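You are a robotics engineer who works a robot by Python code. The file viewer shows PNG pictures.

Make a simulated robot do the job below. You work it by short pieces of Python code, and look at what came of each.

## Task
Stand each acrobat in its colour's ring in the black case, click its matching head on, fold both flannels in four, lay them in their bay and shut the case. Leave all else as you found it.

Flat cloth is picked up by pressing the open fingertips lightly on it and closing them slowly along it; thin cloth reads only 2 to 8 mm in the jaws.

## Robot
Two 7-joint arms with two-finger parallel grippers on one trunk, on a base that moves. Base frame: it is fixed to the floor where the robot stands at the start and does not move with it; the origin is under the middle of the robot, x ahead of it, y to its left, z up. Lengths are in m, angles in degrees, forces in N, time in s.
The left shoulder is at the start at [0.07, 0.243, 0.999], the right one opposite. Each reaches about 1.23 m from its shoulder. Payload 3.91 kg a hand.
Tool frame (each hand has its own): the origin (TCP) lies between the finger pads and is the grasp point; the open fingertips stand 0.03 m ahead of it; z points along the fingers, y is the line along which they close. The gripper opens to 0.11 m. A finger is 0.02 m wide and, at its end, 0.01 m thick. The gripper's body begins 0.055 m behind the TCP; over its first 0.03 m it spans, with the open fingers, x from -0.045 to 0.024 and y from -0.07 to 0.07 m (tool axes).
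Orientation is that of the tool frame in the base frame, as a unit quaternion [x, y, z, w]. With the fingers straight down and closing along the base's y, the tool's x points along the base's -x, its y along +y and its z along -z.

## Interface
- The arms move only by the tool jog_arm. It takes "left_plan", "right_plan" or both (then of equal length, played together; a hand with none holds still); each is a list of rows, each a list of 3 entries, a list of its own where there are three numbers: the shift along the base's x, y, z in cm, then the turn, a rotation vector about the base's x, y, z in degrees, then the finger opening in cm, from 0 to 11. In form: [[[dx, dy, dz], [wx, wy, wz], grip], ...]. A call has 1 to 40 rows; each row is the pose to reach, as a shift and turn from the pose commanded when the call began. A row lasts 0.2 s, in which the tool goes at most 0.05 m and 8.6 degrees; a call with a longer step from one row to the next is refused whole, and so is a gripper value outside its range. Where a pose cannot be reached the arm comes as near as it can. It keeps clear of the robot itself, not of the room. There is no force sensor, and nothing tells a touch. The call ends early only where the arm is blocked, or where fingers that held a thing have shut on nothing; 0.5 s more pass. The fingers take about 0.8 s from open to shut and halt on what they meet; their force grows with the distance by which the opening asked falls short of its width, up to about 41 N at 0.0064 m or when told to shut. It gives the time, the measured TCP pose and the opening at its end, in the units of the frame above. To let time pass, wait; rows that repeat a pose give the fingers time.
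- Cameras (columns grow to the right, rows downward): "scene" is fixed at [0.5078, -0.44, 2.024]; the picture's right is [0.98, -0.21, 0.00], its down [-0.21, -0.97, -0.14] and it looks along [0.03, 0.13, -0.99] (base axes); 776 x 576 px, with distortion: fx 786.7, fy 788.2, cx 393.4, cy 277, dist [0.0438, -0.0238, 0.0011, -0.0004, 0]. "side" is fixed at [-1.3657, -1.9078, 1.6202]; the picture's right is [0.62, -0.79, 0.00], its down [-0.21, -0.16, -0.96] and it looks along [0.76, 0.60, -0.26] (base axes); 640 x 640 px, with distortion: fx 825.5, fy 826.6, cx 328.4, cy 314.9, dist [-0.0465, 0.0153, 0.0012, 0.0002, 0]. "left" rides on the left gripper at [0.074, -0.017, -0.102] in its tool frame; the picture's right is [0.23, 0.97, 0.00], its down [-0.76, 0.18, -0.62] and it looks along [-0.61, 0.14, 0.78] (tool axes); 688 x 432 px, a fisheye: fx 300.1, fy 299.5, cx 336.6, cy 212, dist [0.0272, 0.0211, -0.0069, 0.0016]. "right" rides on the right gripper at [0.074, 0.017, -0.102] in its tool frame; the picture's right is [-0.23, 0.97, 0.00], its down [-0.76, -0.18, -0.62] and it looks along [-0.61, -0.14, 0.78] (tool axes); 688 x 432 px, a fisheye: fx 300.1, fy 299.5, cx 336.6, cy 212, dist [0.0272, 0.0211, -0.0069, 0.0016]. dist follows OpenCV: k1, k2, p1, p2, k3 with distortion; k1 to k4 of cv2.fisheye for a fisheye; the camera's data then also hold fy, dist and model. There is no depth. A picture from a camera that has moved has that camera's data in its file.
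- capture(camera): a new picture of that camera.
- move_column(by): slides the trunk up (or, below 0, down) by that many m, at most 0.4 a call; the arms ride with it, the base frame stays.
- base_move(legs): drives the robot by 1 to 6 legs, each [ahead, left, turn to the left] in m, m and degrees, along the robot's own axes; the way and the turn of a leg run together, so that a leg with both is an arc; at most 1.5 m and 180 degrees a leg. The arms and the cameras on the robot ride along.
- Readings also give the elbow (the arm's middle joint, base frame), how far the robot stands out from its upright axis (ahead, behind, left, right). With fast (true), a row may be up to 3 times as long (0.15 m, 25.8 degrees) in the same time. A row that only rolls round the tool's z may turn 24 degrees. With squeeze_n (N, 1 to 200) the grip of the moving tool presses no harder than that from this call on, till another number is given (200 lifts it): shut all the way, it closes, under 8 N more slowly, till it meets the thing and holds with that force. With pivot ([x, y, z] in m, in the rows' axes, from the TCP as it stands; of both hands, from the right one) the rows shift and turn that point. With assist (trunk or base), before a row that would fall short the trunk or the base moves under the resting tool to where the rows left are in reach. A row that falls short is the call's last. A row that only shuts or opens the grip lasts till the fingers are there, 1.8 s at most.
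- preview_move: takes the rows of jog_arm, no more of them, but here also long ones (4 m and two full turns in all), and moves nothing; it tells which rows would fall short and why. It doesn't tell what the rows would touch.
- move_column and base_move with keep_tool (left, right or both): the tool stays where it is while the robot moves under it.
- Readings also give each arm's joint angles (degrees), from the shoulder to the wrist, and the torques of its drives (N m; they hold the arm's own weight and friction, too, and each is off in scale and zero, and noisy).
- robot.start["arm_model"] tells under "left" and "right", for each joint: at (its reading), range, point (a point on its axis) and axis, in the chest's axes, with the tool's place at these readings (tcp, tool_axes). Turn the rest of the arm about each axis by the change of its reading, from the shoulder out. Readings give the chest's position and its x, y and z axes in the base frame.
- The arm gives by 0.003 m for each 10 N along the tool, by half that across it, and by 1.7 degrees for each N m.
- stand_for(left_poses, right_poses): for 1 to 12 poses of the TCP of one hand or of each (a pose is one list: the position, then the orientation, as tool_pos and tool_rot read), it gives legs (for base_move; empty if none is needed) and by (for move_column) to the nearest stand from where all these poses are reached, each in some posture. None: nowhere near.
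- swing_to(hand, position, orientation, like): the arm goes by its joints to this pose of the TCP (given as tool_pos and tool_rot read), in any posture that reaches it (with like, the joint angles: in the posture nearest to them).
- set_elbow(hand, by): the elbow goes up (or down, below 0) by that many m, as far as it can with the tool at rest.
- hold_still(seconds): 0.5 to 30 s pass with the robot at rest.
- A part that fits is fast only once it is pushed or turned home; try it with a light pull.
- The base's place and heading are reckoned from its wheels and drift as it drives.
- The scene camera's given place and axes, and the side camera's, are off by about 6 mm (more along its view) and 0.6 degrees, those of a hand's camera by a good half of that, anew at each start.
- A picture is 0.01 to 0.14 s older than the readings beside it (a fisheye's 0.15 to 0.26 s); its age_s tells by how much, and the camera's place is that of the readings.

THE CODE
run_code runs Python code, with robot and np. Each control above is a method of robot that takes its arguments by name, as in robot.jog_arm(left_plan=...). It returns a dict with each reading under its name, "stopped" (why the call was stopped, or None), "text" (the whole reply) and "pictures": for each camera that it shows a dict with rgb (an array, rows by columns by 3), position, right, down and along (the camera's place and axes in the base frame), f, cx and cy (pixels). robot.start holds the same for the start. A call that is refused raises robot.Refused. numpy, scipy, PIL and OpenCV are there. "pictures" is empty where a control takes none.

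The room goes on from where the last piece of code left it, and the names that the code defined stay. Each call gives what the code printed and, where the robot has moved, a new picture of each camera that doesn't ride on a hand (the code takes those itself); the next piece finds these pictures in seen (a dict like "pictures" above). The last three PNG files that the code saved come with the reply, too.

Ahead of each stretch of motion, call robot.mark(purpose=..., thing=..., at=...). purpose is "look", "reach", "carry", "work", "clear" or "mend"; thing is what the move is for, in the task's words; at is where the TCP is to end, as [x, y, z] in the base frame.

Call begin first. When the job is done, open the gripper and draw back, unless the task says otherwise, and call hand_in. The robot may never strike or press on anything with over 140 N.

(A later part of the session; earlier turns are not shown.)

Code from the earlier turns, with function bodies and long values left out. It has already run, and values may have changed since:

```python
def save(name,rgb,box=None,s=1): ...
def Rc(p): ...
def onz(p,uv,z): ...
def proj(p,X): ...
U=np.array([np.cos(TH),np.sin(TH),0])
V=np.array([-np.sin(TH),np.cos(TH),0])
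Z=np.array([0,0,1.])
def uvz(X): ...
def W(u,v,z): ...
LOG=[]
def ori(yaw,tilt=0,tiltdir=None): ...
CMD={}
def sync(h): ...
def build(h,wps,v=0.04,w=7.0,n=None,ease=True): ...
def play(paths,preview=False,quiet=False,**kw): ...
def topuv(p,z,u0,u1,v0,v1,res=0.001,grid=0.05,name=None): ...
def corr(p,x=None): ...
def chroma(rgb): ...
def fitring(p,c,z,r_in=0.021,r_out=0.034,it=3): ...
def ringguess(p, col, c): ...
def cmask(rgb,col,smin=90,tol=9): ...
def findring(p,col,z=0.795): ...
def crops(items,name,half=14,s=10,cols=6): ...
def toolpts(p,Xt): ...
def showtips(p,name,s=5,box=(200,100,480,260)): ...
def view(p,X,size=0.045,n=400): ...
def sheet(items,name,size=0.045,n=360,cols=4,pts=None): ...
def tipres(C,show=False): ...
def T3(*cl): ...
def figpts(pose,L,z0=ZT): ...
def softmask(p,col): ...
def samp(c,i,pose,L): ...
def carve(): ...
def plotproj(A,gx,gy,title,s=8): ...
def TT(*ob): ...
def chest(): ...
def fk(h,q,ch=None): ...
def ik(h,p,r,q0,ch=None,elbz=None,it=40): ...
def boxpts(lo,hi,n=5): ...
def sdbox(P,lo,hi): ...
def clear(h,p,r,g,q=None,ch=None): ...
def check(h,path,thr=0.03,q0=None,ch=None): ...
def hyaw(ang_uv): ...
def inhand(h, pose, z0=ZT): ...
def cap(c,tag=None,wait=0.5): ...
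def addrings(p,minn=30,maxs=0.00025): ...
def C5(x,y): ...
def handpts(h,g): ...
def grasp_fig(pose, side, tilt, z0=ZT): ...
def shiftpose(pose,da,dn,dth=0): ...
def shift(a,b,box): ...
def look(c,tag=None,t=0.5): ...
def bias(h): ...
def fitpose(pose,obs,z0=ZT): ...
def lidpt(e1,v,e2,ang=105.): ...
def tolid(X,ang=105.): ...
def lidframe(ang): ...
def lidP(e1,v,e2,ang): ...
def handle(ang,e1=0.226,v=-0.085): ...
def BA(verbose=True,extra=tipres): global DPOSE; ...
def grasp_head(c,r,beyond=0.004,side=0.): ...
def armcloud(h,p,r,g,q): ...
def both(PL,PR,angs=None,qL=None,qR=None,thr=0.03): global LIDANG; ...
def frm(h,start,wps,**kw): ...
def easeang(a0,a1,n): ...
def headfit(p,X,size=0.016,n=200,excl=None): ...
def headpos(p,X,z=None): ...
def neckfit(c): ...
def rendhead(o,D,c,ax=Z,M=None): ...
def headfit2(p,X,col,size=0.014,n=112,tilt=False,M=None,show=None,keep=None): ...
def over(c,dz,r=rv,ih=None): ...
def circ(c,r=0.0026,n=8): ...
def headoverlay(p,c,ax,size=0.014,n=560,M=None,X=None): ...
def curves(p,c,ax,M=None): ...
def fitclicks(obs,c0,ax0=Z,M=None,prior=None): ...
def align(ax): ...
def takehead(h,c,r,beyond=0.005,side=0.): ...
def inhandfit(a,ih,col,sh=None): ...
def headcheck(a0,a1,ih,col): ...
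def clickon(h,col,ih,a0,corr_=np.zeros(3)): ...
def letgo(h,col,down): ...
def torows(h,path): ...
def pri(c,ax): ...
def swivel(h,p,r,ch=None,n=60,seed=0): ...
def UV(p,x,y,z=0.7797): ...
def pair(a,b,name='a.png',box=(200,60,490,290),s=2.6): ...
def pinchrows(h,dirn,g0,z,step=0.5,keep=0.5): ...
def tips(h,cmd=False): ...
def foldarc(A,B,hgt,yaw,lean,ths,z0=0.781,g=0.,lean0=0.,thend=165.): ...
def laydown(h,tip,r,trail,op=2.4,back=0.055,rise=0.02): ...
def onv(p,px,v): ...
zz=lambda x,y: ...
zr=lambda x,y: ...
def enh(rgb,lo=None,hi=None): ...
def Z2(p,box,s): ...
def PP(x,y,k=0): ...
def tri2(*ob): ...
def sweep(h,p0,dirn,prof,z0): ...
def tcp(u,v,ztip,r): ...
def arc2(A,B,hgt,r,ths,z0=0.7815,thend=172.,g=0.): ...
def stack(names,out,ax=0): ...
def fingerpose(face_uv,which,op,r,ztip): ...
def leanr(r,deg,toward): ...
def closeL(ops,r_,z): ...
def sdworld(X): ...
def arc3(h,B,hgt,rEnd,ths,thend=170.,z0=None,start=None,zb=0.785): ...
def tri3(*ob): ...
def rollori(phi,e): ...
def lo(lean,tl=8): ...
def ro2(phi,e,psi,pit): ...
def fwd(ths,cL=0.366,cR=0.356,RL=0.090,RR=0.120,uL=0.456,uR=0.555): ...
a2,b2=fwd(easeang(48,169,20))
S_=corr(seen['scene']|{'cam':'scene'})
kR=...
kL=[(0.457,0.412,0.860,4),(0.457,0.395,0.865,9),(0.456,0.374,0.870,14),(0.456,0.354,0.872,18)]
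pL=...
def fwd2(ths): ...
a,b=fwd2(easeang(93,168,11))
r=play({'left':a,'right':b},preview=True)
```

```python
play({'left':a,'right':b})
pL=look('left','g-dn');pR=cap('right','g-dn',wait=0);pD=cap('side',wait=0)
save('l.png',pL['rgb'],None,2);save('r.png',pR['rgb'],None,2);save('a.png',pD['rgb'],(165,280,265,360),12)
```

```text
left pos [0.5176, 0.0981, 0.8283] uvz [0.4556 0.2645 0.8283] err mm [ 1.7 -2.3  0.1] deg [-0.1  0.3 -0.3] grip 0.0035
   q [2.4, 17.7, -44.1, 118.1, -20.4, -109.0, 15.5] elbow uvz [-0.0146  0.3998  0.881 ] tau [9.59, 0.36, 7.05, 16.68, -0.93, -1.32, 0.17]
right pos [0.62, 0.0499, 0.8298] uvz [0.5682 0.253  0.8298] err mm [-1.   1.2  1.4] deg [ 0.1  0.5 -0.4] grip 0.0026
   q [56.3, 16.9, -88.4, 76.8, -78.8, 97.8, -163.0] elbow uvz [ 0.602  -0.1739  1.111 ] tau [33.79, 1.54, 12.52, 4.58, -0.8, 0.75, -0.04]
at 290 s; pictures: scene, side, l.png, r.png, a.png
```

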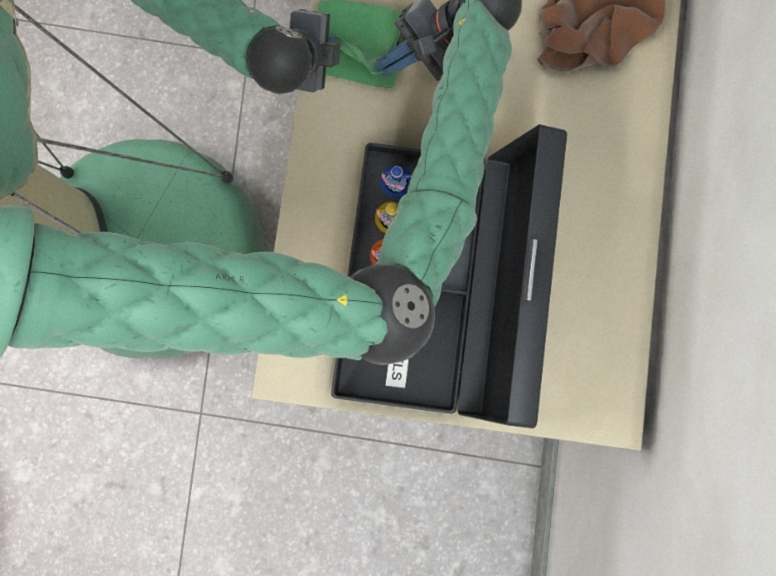

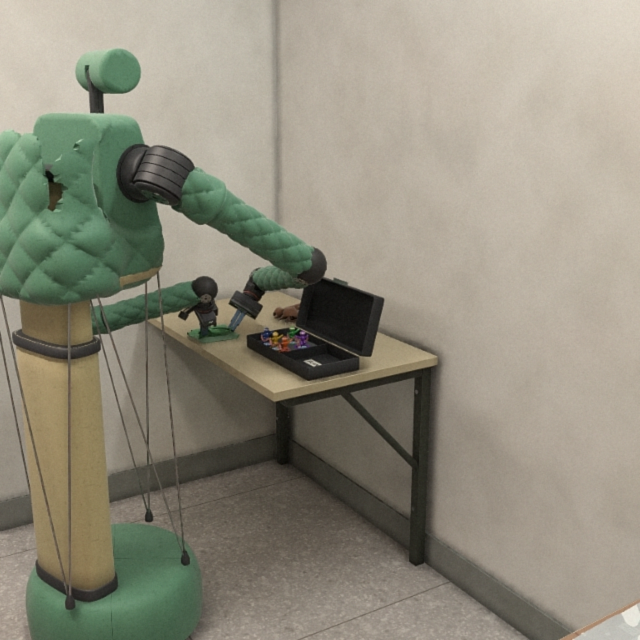

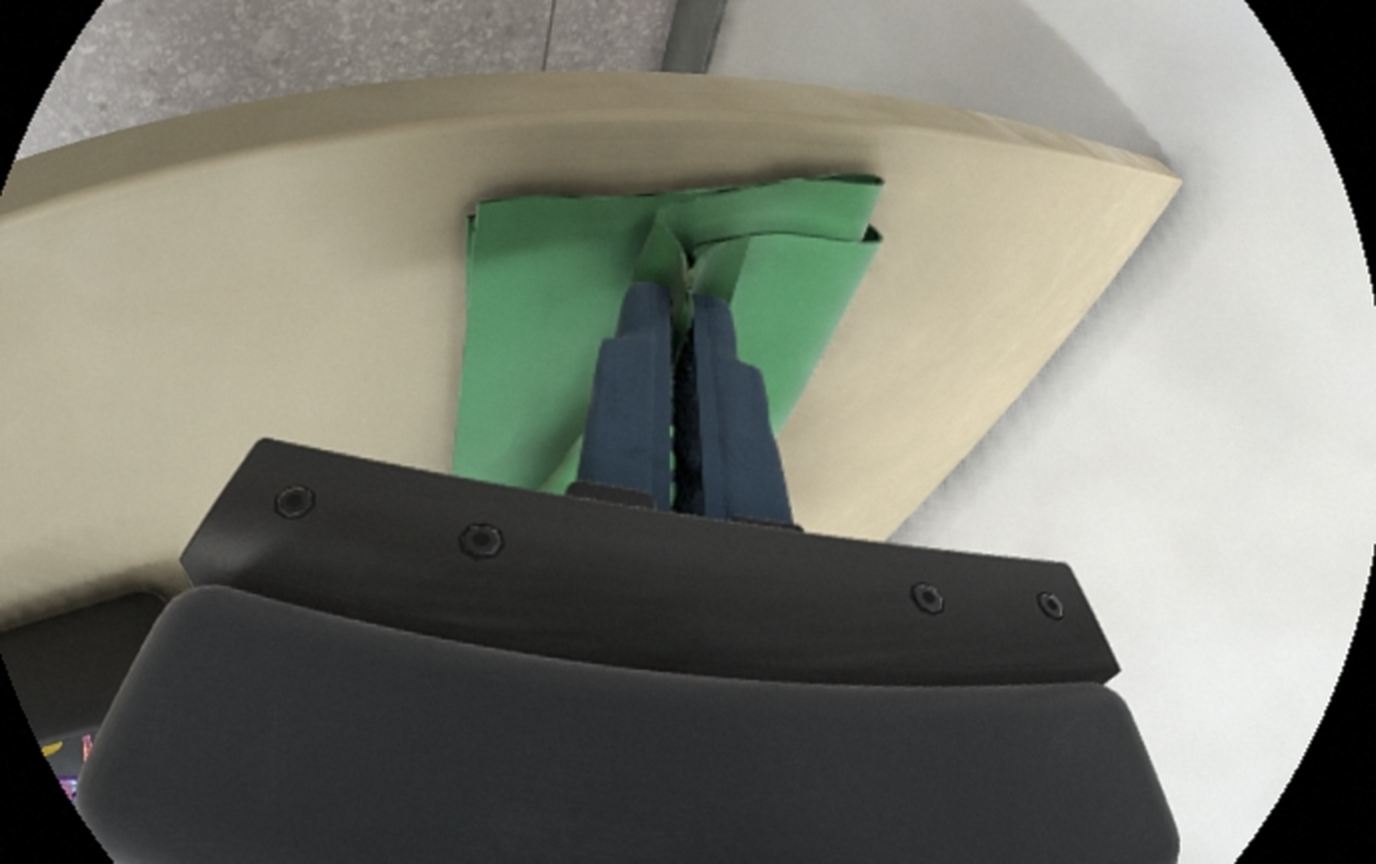

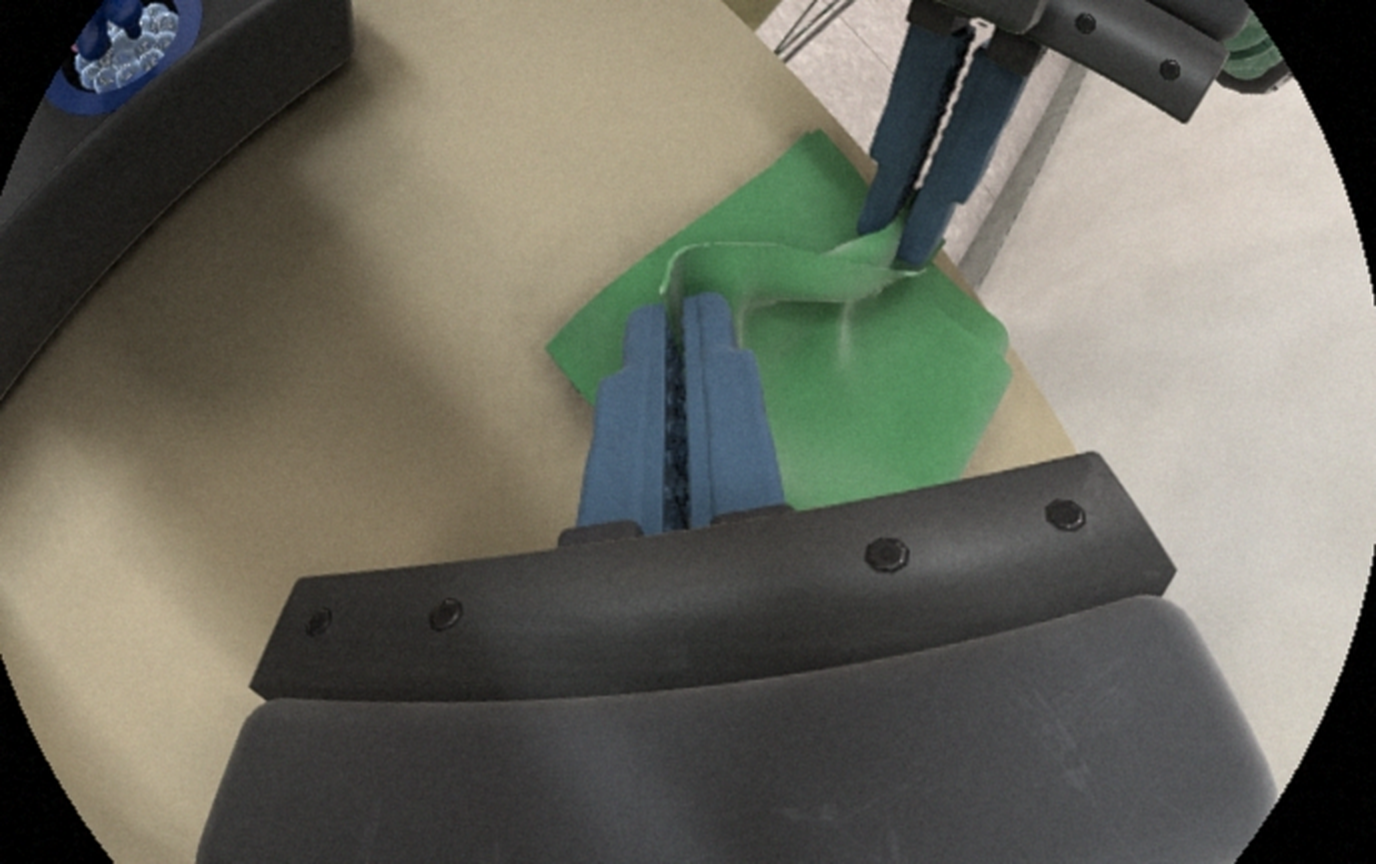

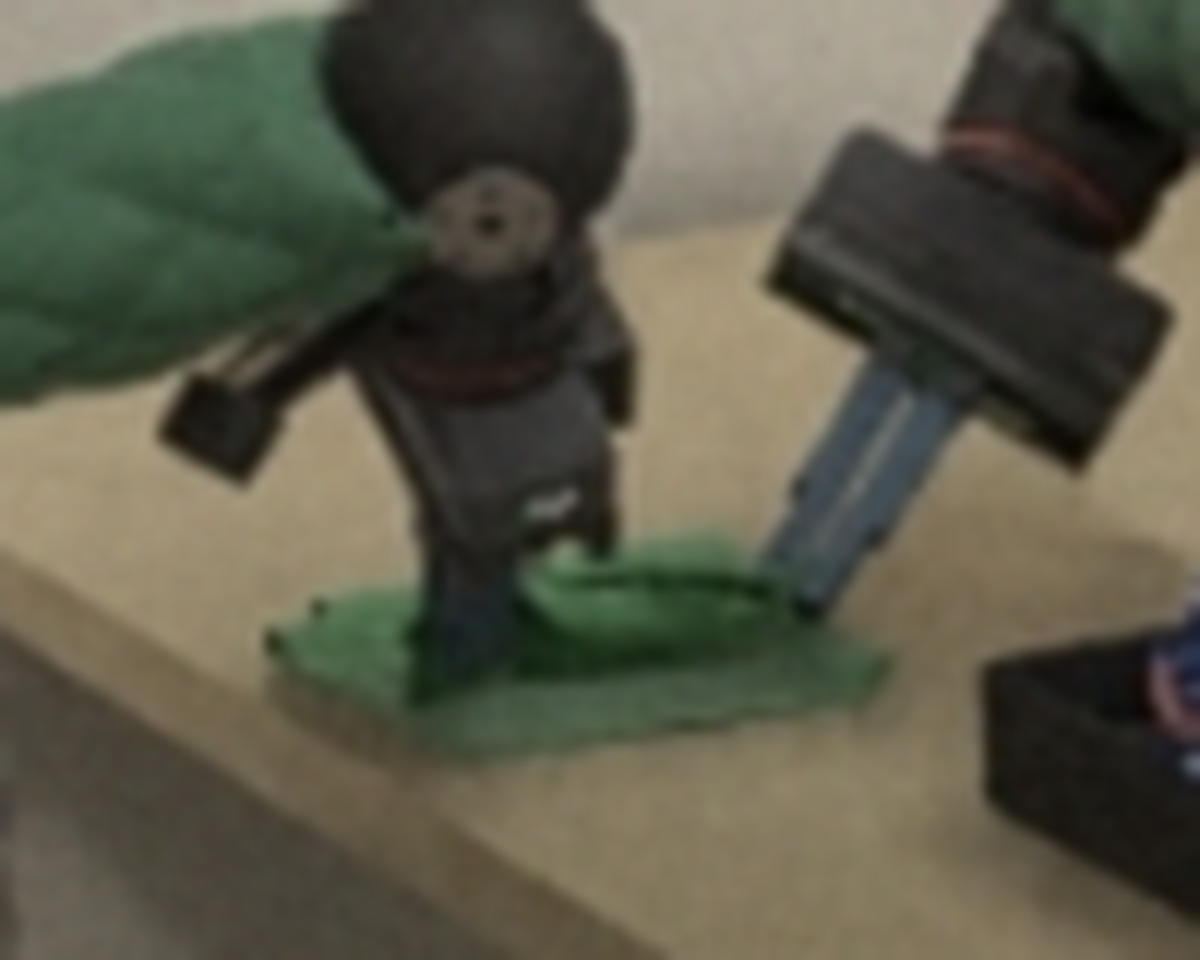

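```python
print('corner',UV(pL,477,203,0.782),'crease',UV(pL,883,180,0.79),UV(pL,882,240,0.793),UV(pL,782,425,0.795))
A=[]
for op_,vb,z,l in [(0.6,0.283,0.802,28),(1.6,0.285,0.803,21),(2.8,0.288,0.804,14),(4.0,0.292,0.803,8),(5.0,0.297,0.802,4),(5.6,0.301,0.801,2),(5.6,0.301,0.801,2)]:
    r_=lo(l,4 if l<15 else 9);A.append((fingerpose((0.459,vb),V,op_,r_,z),r_,op_))
both(A,[tuple(CMD['right'])],thr=0.02);r=play({'left':A},preview=True)
if 'every row' in r['text']:
    robot.mark(purpose='work',thing='green flannel',at=[float(x) for x in A[-1][0]])
    play({'left':A})
    pL=look('left','g-rel');pR=cap('right','g-rel',wait=0);pD=cap('side',wait=0)
    save('l.png',pL['rgb'],(180,60,500,270),4);save('r.png',pR['rgb'],(240,40,560,270),4);save('a.png',pD['rgb'],(165,280,265,360),12)
```

```text
corner [0.4334 0.2362 0.782 ] crease [0.4289 0.3548 0.79  ] [0.4505 0.365  0.793 ] [0.5444 0.361  0.795 ]
7 rows ik err 0.0001 [  -1.   13.  -26.  119.    8. -108.   11.] [  56.   17.  -89.   76.  -79.   98. -164.] elbows [-0.0252  0.3573  0.8694] [ 0.6032 -0.1687  1.1109] {'l:fing/table': (0.014, 1), 'arms': (0.065, 2)}
every row is in reach
left pos [0.5215, 0.1039, 0.8301] uvz [0.4574 0.2712 0.8301] err mm [ 0.2 -0.9  0.2] deg [0.  0.3 0.1] grip 0.0565
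   q [-1.4, 12.7, -26.5, 119.3, 8.5, -108.2, 11.3] elbow uvz [-0.03    0.3562  0.872 ] tau [11.75, -0.93, 5.12, 16.68, -0.17, 0.09, 0.12]
at 292 s; pictures: scene, side, l.png, r.png, a.png
```

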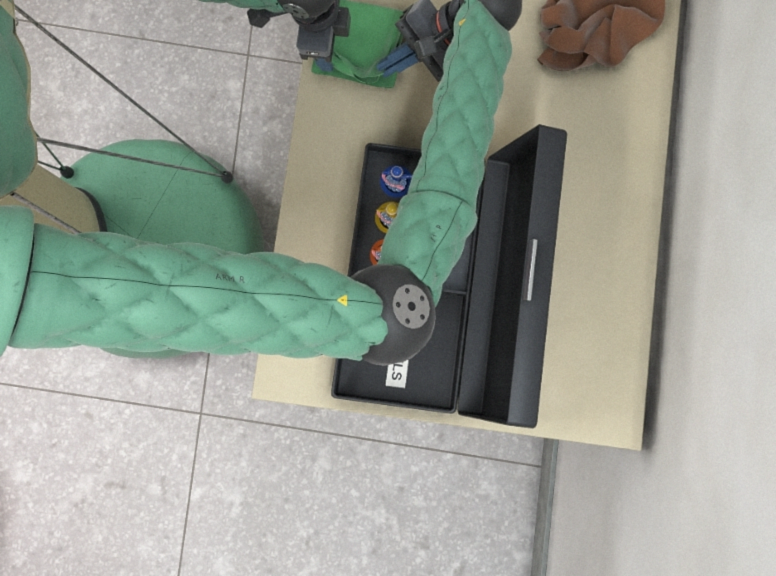

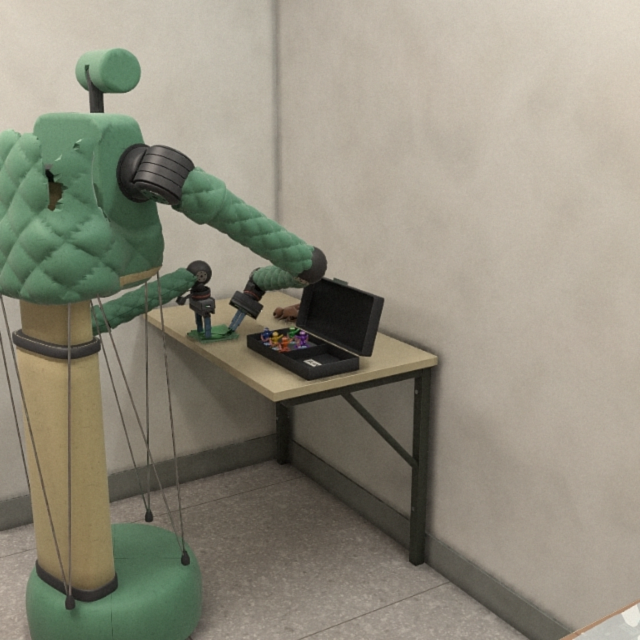

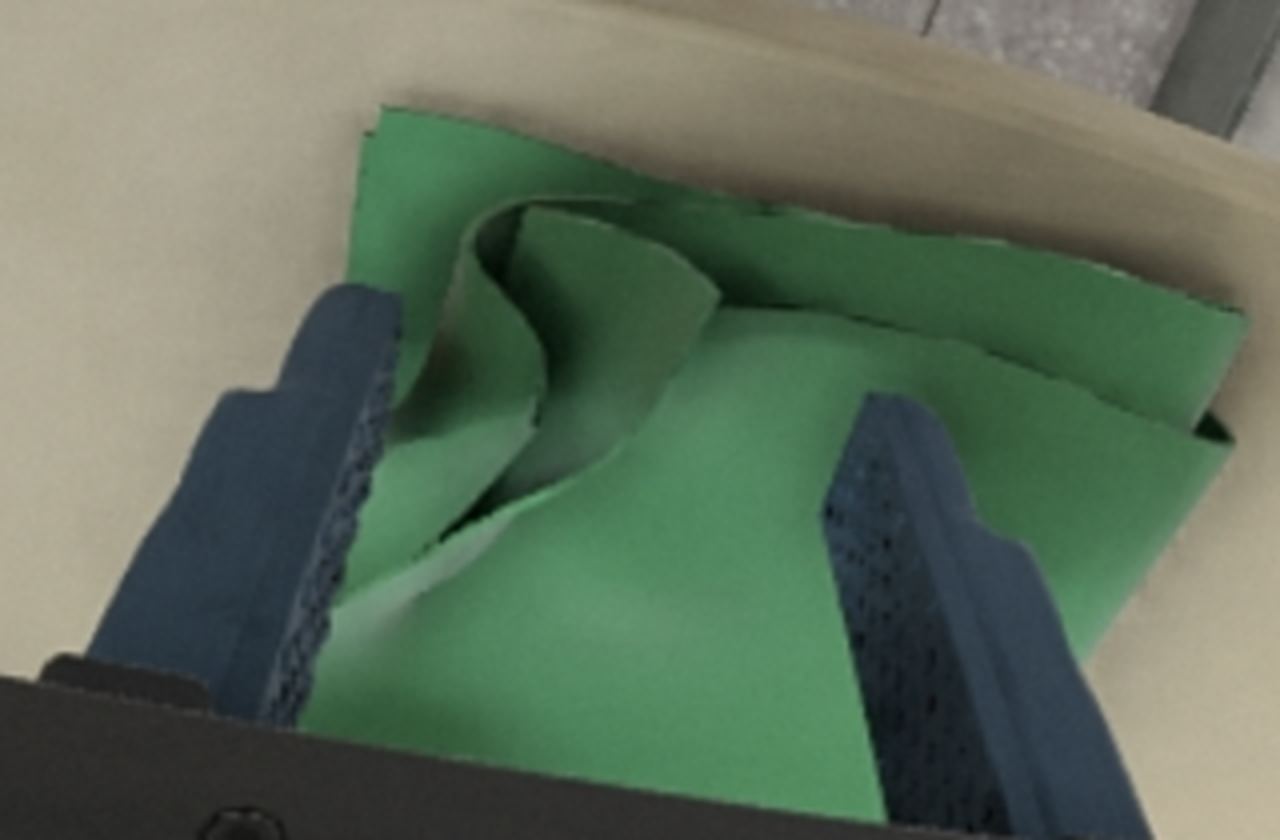

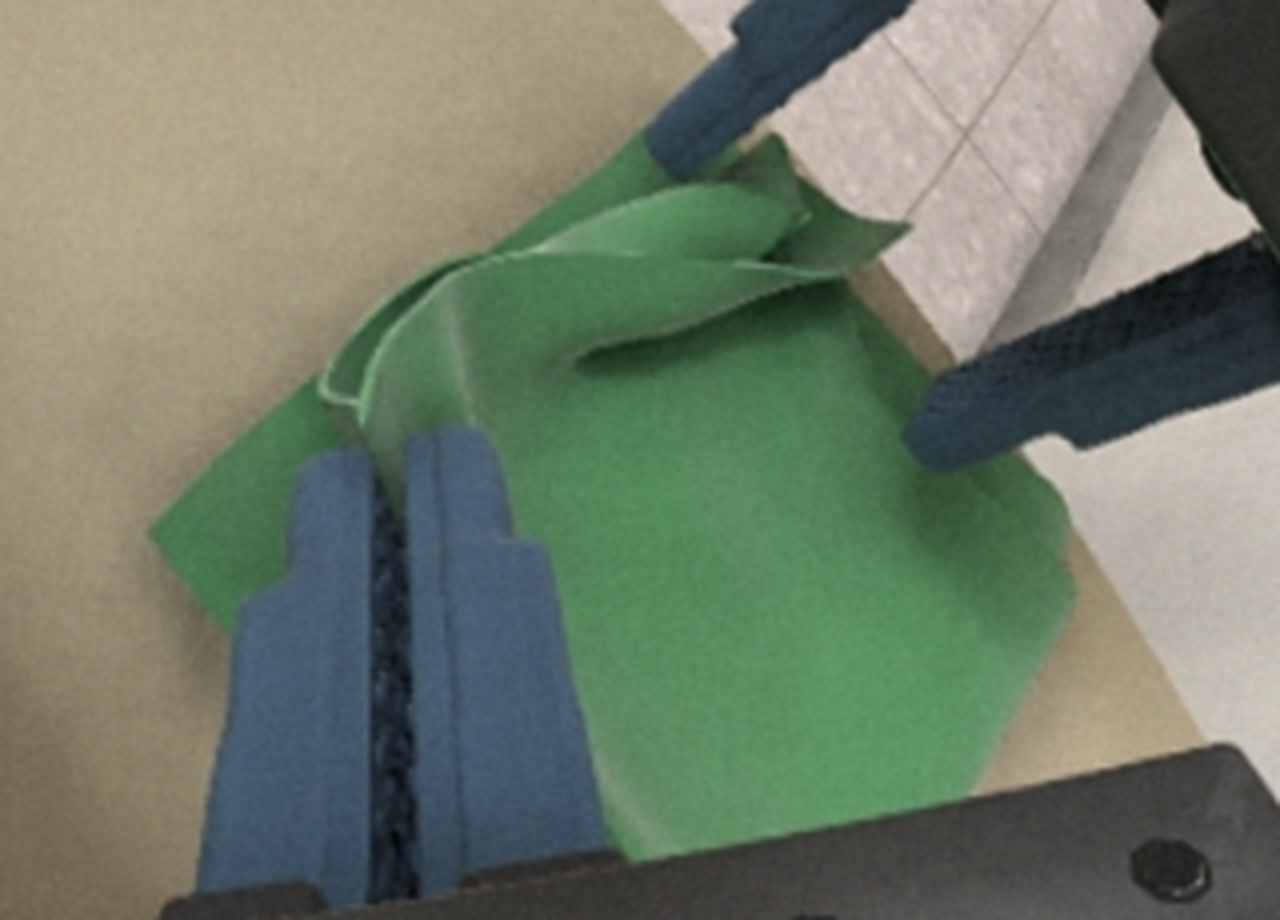

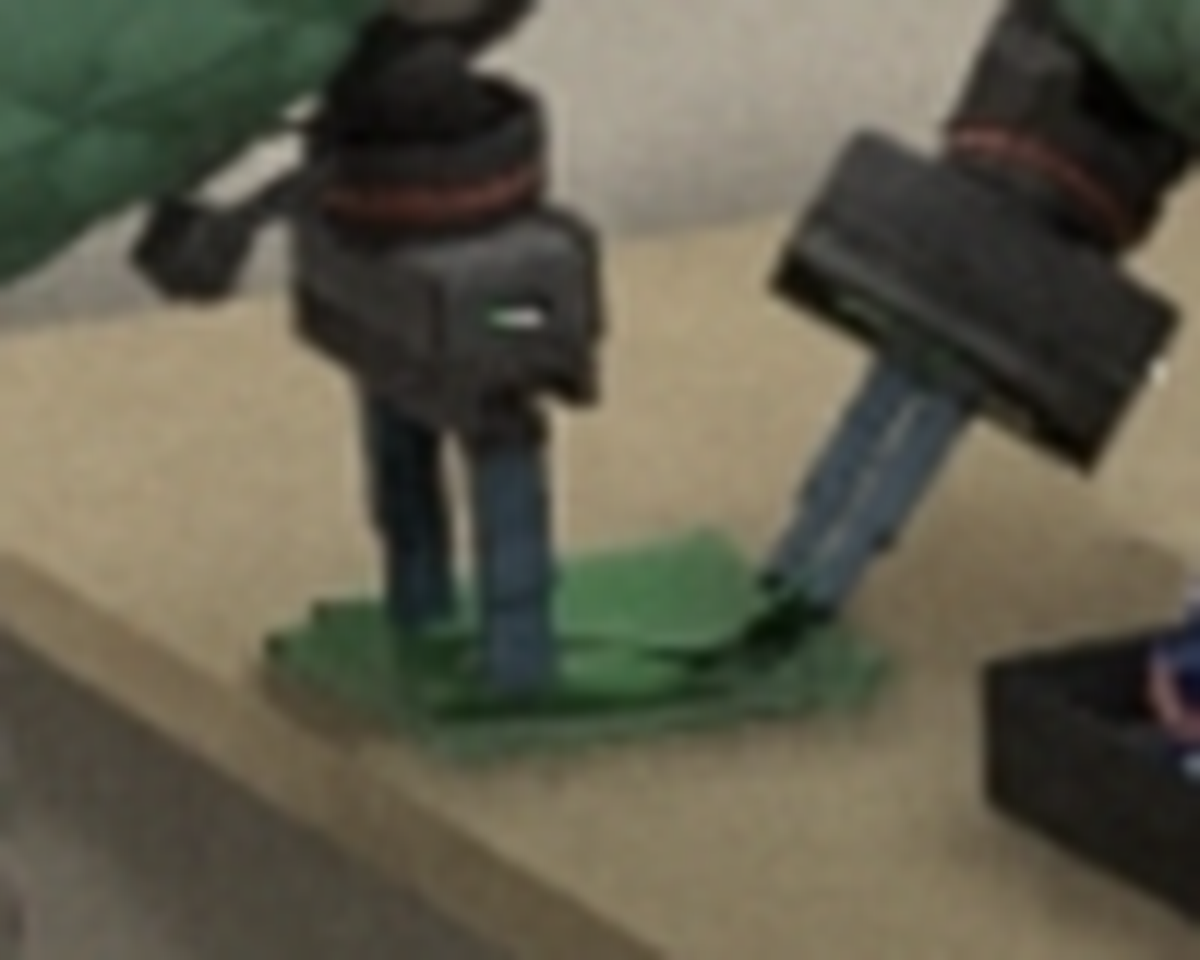

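```python
r_=lo(0,4)
A=[(fingerpose((0.460,vb),V,op_,r_,z),r_,op_) for op_,vb,z in [(6.2,0.296,0.798),(6.2,0.287,0.793),(6.2,0.277,0.7915),(6.2,0.266,0.7915),(6.2,0.255,0.7915),(6.2,0.244,0.791),(6.2,0.233,0.790),(6.2,0.222,0.790),(6.2,0.214,0.793)]]
both(A,[tuple(CMD['right'])],thr=0.03);r=play({'left':A},preview=True)
if 'every row' in r['text']:
    play({'left':A})
    pL=look('left','g-sw');pR=cap('right','g-sw',wait=0);pD=cap('side',wait=0)
    save('l.png',pL['rgb'],(300,60,620,270),4);save('r.png',pR['rgb'],(240,40,560,270),4);save('a.png',pD['rgb'],(165,280,265,360),12)
```

```text
9 rows ik err 0.0001 [  -2.    7.  -32.  117.    4. -108.   15.] [  56.   17.  -89.   76.  -79.   98. -164.] elbows [-0.017   0.3061  0.8629] [ 0.6031 -0.1685  1.1115] {'l:fing/table': (0.011, 6), 'r:fing/table': (0.02, 8), 'arms': (0.065, 3)}
every row is in reach
left pos [0.4929, 0.0196, 0.8231] uvz [0.4584 0.1822 0.8231] err mm [ 0.2 -0.9  0.2] deg [0.1 0.5 0.2] grip 0.0626
   q [-2.2, 7.5, -32.3, 117.9, 4.4, -108.2, 15.2] elbow uvz [-0.0209  0.3033  0.864 ] tau [11.04, -7.09, 2.79, 17.19, -0.06, 0.08, 0.09]
at 295 s; pictures: scene, side, l.png, r.png, a.png
```

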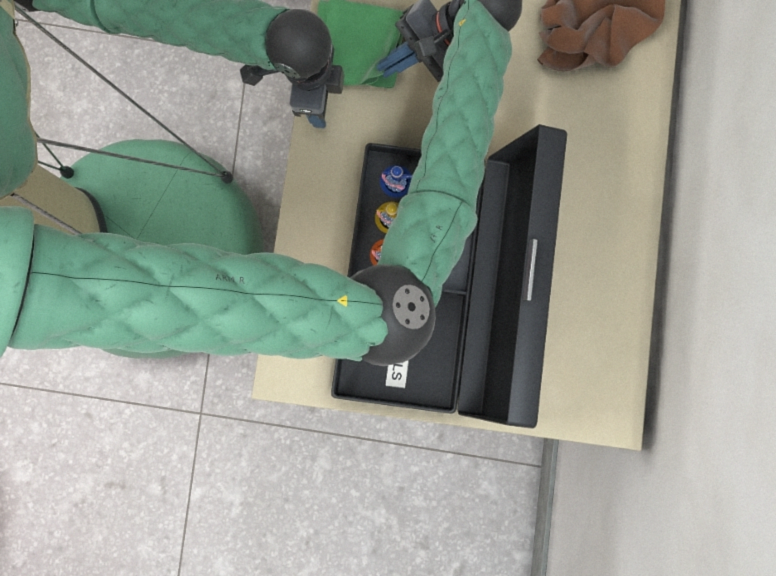

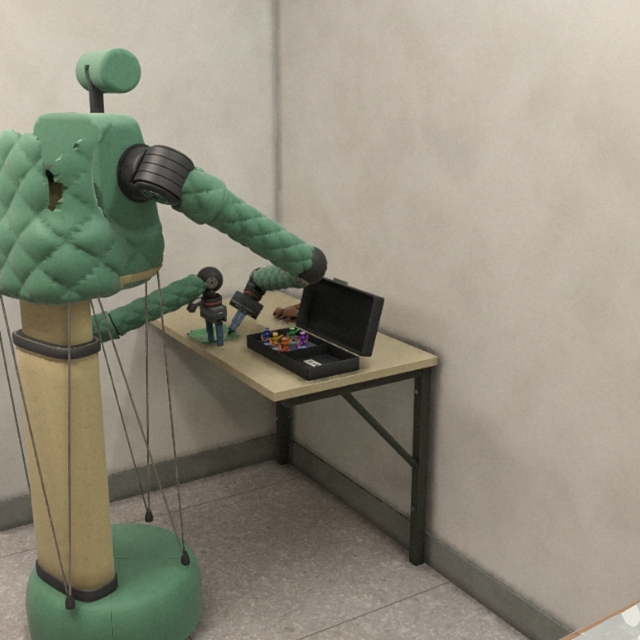

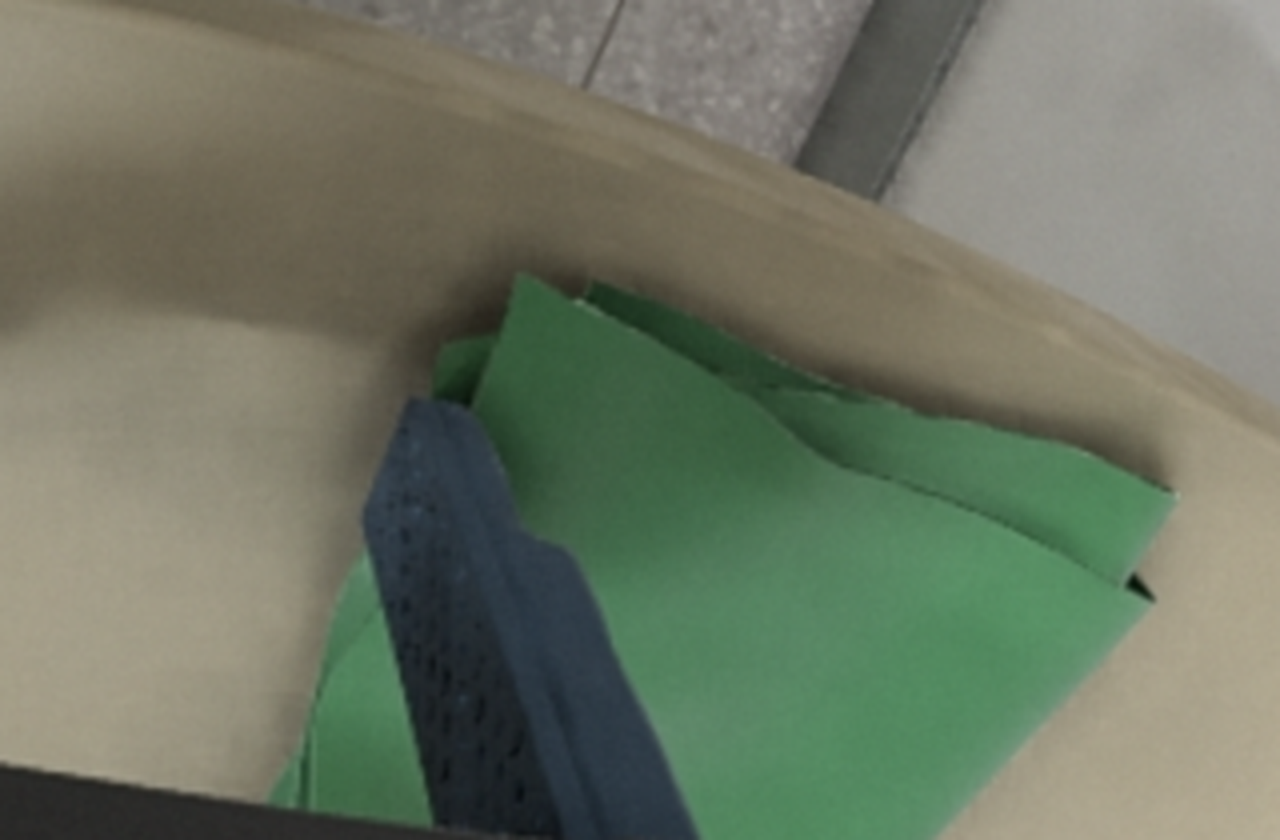

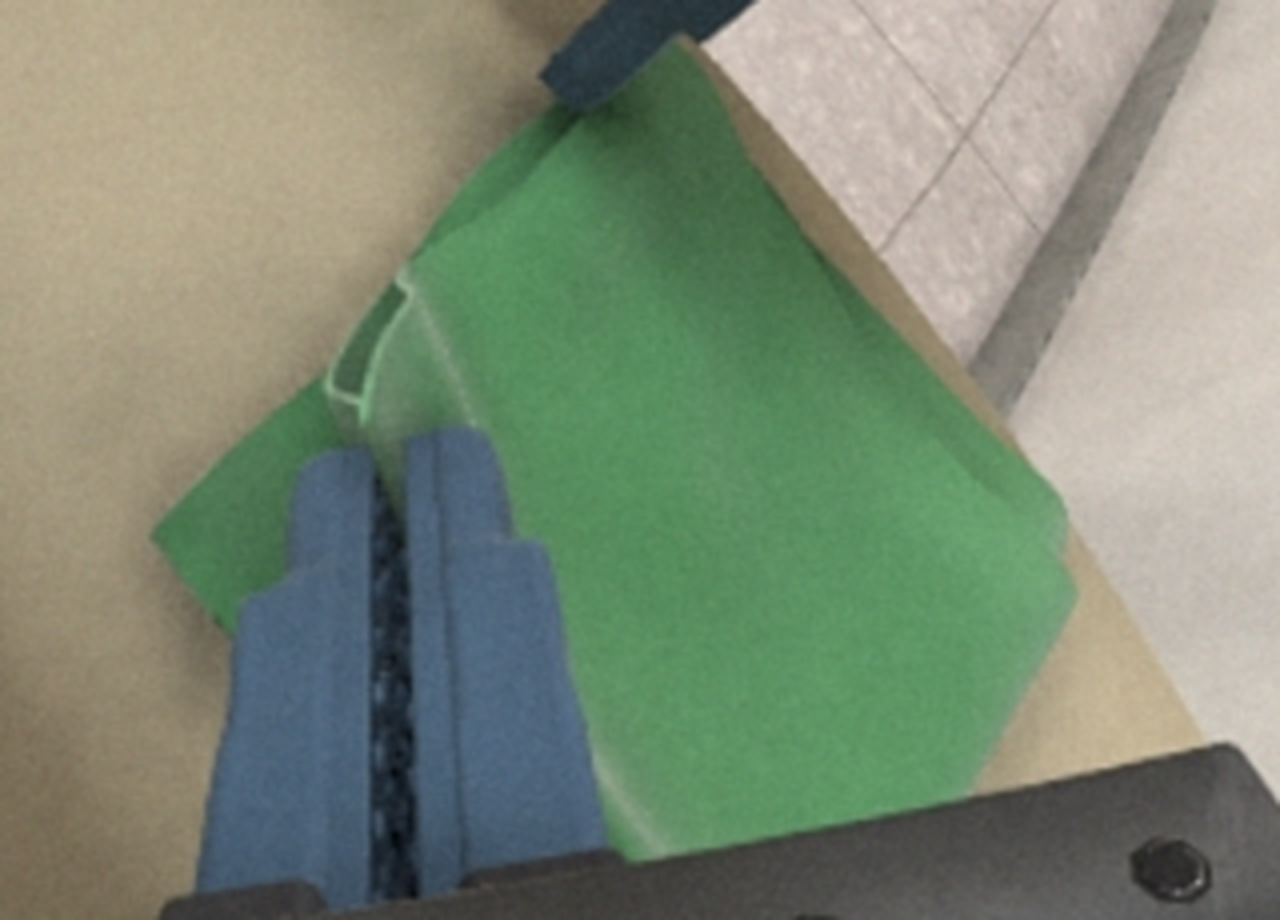

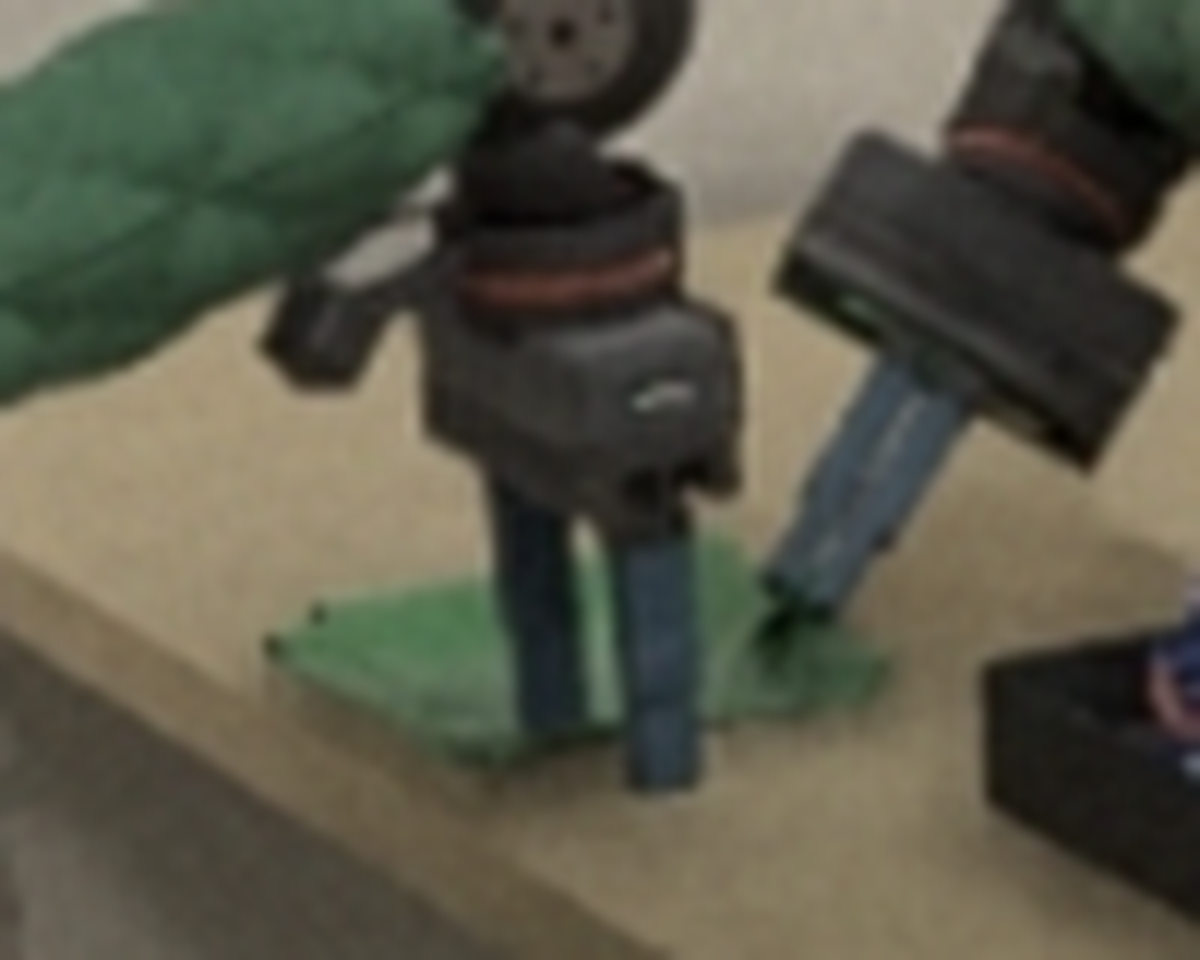

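```python
Xb=W(0.89,0.40,0.80)
c=[]
for p in LOG:
    if p['cam'] in('left','right'):
        uv=proj(corr(p),Xb);uv=np.array(uv).ravel();d=np.linalg.norm(np.array(p['position'])-Xb)
        if 0<uv[0]<688 and 0<uv[1]<432 and (Xb-p['position'])@p['along']>0 and d<0.6:
            x,y=int(uv[0]),int(uv[1]);pt=p['rgb'][max(0,y-25):y+25,max(0,x-25):x+25].astype(float)
            br=((pt[...,0]>pt[...,1]*1.3)&(pt[...,0]>50)).mean()
            if br>0.1: c.append((p['i'],p['cam'],p.get('tag'),np.round(uvz(p['position']),2).tolist(),round(float(br),2)))
for x in c: print(x)
```

```text
(13, 'left', 'pring0', [0.6, -0.04, 0.98], 0.26)
(14, 'left', 'pring1', [0.6, -0.04, 0.98], 0.26)
(15, 'left', 'pset', [0.6, -0.04, 0.95], 0.26)
(16, 'left', 'prel', [0.6, -0.04, 0.95], 0.27)
(17, 'left', 'pup', [0.6, -0.04, 1.0], 0.27)
(21, 'left', 'gring', [0.55, 0.02, 0.92], 0.26)
(24, 'left', 'gset', [0.55, 0.02, 0.9], 0.23)
(26, 'left', 'gup', [0.52, 0.02, 0.94], 0.25)
(38, 'right', 'yring', [0.55, 0.03, 0.99], 0.51)
(40, 'right', 'yrel', [0.55, 0.03, 0.97], 0.5)
(48, 'right', 'ph3', [0.8, 0.21, 0.94], 0.76)
(49, 'right', 'ph4', [0.8, 0.21, 0.93], 0.77)
(50, 'right', 'or1', [0.73, -0.06, 0.97], 0.38)
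(51, 'right', 'or2', [0.73, -0.06, 0.94], 0.4)
(53, 'right', 'oring', [0.52, -0.03, 0.98], 0.45)
(54, 'left', 'ph5', [0.76, 0.17, 0.95], 0.59)
(55, 'right', 'orel', [0.52, -0.03, 0.95], 0.45)
(58, 'left', 'ph6', [0.76, 0.17, 0.91], 0.56)
(59, 'left', 'pn1', [0.6, -0.04, 1.0], 0.27)
(61, 'left', 'pn2', [0.59, 0.0, 0.98], 0.31)
(63, 'left', 'pn3', [0.59, -0.0, 0.97], 0.31)
(65, 'left', 'pn4', [0.59, 0.0, 0.96], 0.29)
(67, 'left', 'pn5', [0.59, 0.0, 0.96], 0.3)
(69, 'left', 'pn6', [0.59, 0.0, 0.97], 0.29)
(71, 'left', 'pn7', [0.59, -0.0, 0.96], 0.31)
(73, 'left', 'gh1', [0.88, 0.23, 0.95], 0.79)
(75, 'left', 'took', [0.87, 0.24, 0.91], 0.74)
(90, 'right', 'bn1', [0.52, 0.09, 1.0], 0.33)
(92, 'right', 'in', [0.52, 0.09, 0.97], 0.35)
(93, 'right', 'pressed', [0.52, 0.09, 0.97], 0.35)
(94, 'right', 'pulled', [0.52, 0.09, 0.97], 0.35)
(97, 'right', 'yn1', [0.49, 0.03, 0.97], 0.4)
(99, 'right', 'yn2', [0.49, 0.04, 0.96], 0.38)
(100, 'right', 'in', [0.49, 0.04, 0.94], 0.36)
(101, 'right', 'pressed', [0.49, 0.04, 0.94], 0.37)
(102, 'right', 'pulled', [0.49, 0.04, 0.94], 0.38)
(103, 'right', 'yrel2', [0.49, 0.04, 0.94], 0.36)
(108, 'left', 'g-pre', [0.68, 0.55, 1.01], 0.49)
(110, 'left', 'g-down', [0.68, 0.55, 0.91], 0.16)
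(112, 'left', 'g-pinch', [0.66, 0.55, 0.91], 0.3)
(114, 'left', 'g-fold', [0.42, 0.56, 0.92], 0.23)
(116, 'left', 'g-f1', [0.38, 0.56, 0.96], 0.22)
(118, 'left', 'g-hem0', [0.47, 0.53, 0.91], 0.34)
(120, 'left', 'g-hem1', [0.44, 0.53, 0.91], 0.33)
(122, 'left', 'g-hem2', [0.39, 0.53, 0.92], 0.31)
(131, 'right', 'g-re2', [0.63, 0.55, 0.97], 0.43)
(133, 'right', 'g-re2b', [0.63, 0.55, 0.97], 0.41)
(135, 'right', 'g-re2c', [0.63, 0.55, 0.97], 0.43)
at 295 s; pictures: none, as the robot has not moved
```

```python
p0,r0,_=CMD['right'];zt=r0.apply([0,0,1])
B1=[(p0+0.003*U,r0,0.0),(p0+0.005*U,r0,0.8),(p0+0.005*U,r0,1.6),(p0+0.005*U,r0,2.0)]
rV=ori(-19.4,12)
B2=frm('right',B1[-1],[(p0+0.005*U-0.045*zt,r0,2.4,0.015),(W(0.69,0.33,0.915),ori(15,0),4.5),(W(0.825,0.39,0.93),rV,6.0)])
pl=CMD['left'][0]
A=build('left',[(pl+0.03*Z-0.005*V,None,None,0.015),(W(0.50,0.29,0.92),ori(-19.4,10),4.0)],n=12)
A=[tuple(CMD['left'])]*8+A
qL,qR=both(A,B1+B2,thr=0.03);r=play({'left':A,'right':B1+B2},preview=True)
```

```text
21 rows ik err 0.0002 [   5.   11.  -23.  123.   12. -112.   10.] [  69.    9.  -89.   65. -120.   77. -101.] elbows [0.0304 0.3627 0.8731] [ 0.6414 -0.079   1.2152] {'l:fing/table': (0.014, 0), 'r:fing/table': (0.015, 3), 'arms': (0.066, 3)}
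every row is in reach
at 295 s; pictures: scene, side
```

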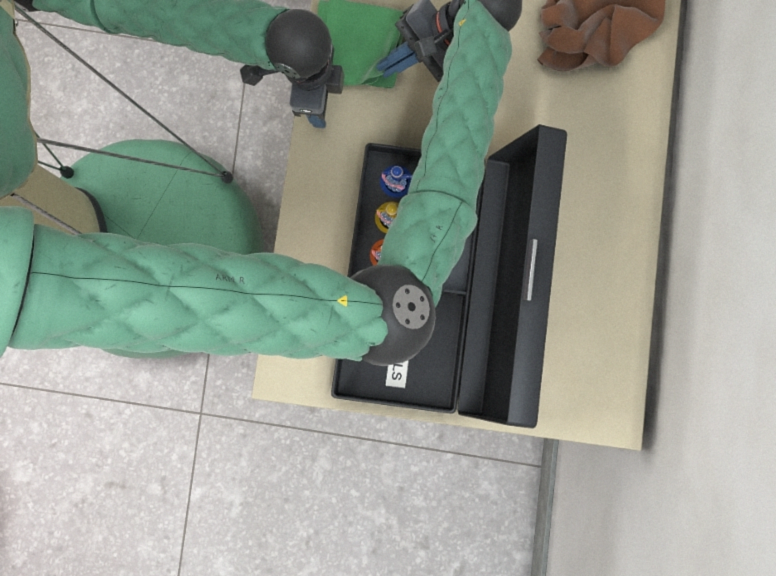

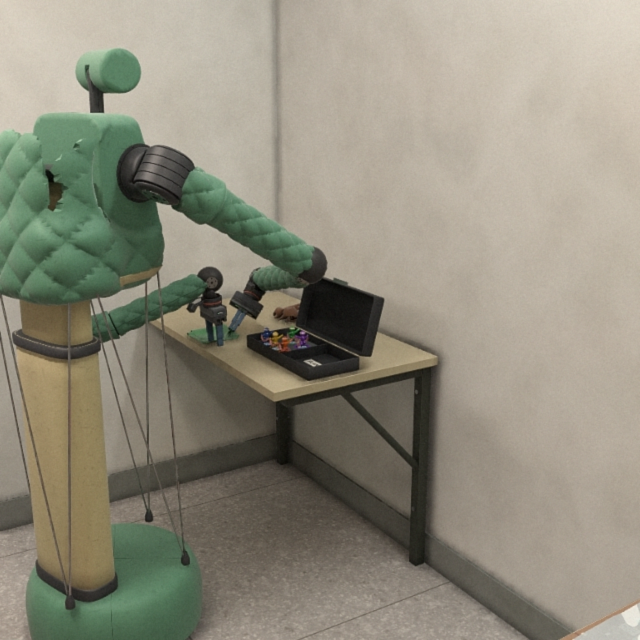

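```python
sc=seen['scene']|{'cam':'scene','i':999}
pick=sheet([(LOG[i],Xb,'') for i in(48,54,73,108,131,122)],'a.png',size=0.13,n=520,cols=3)
```

```text
at 295 s; pictures: a.png
```

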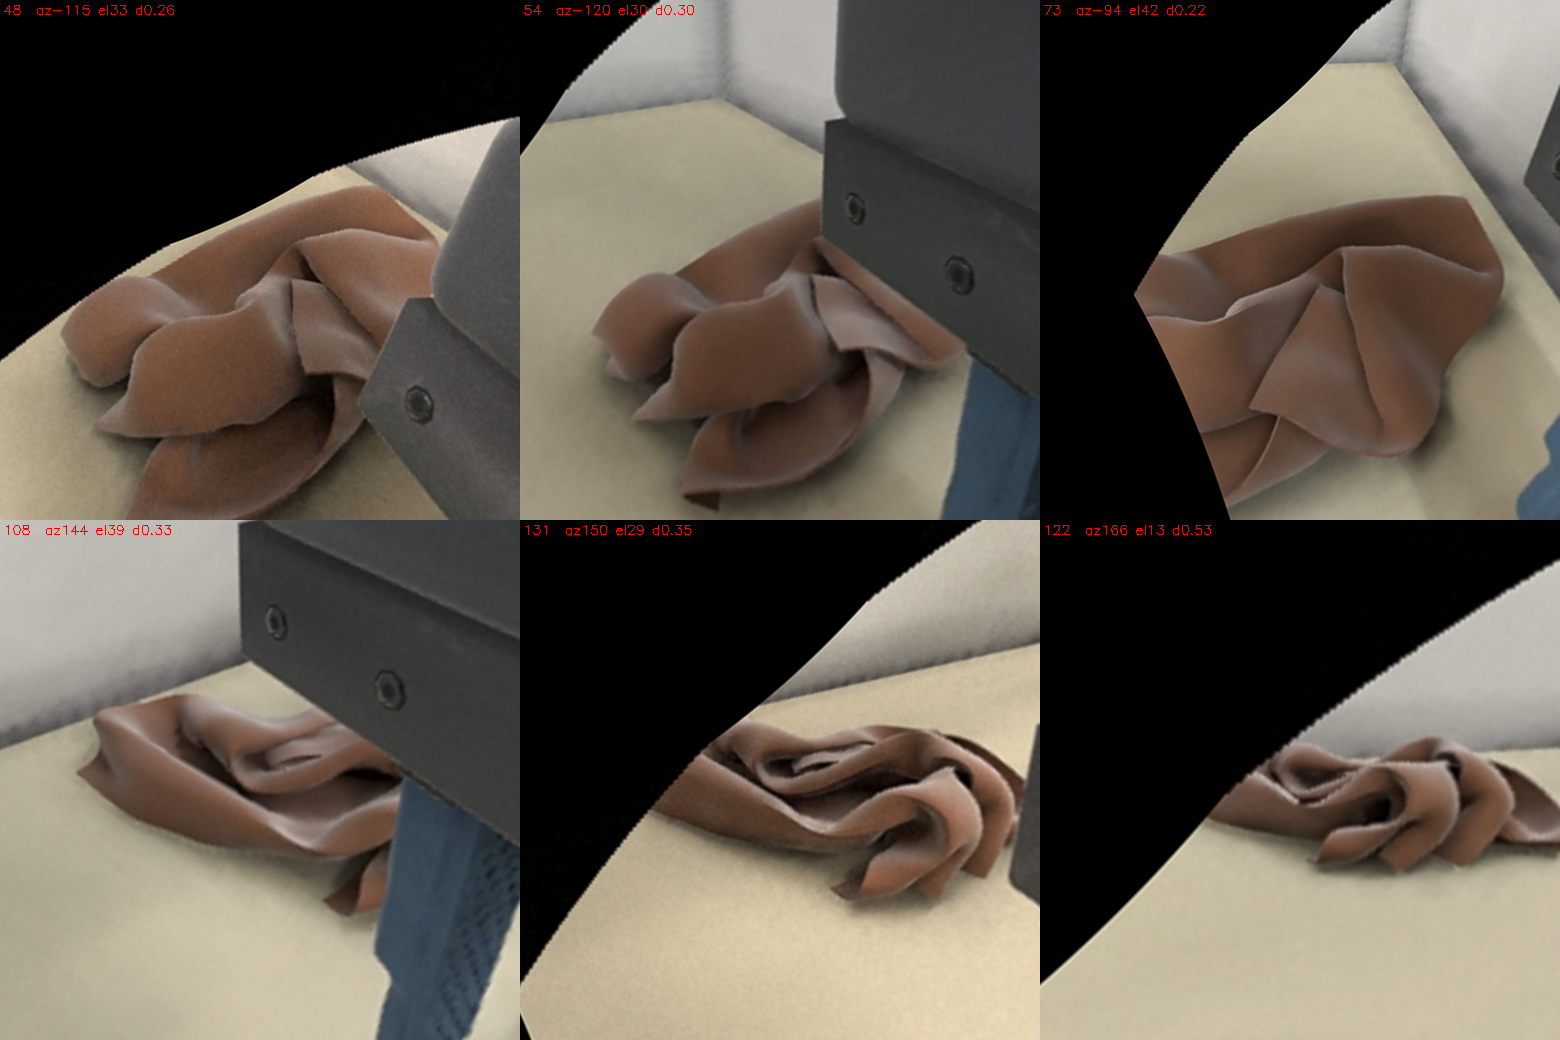

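```python
print('C2',T3((327,903),(833,890),(1310,863)))
print('C4',T3((303,373),(835,347),(1253,408)))
print('pleat B',T3((97,430),(632,420),(1468,865)))
print('pleat A',T3((935,900),(1398,870),(608,378)))
print('C3',np.round(uvz(onz(corr(LOG[54]),pick(717,510)[1],0.781)),4),np.round(uvz(onz(corr(LOG[54]),pick(682,495)[1],0.79)),4))
print('C1',np.round(uvz(onz(corr(LOG[108]),pick(78,773)[1],0.781)),4))
pick=sheet([(LOG[i],W(0.82,0.37,0.795),'') for i in(48,54,58,131,133,122)],'a.png',size=0.085,n=520,cols=3)
```

```text
C2 (array([0.8233, 0.412 , 0.7792]), np.float64(1.1))
C4 (array([0.8669, 0.3163, 0.8098]), np.float64(2.5))
pleat B (array([0.7959, 0.3489, 0.7808]), np.float64(2.2))
pleat A (array([0.7948, 0.3802, 0.7813]), np.float64(1.4))
C3 [0.8066 0.2969 0.781 ] [0.7967 0.3011 0.79  ]
C1 [0.973 0.464 0.781]
at 295 s; pictures: a.png
```

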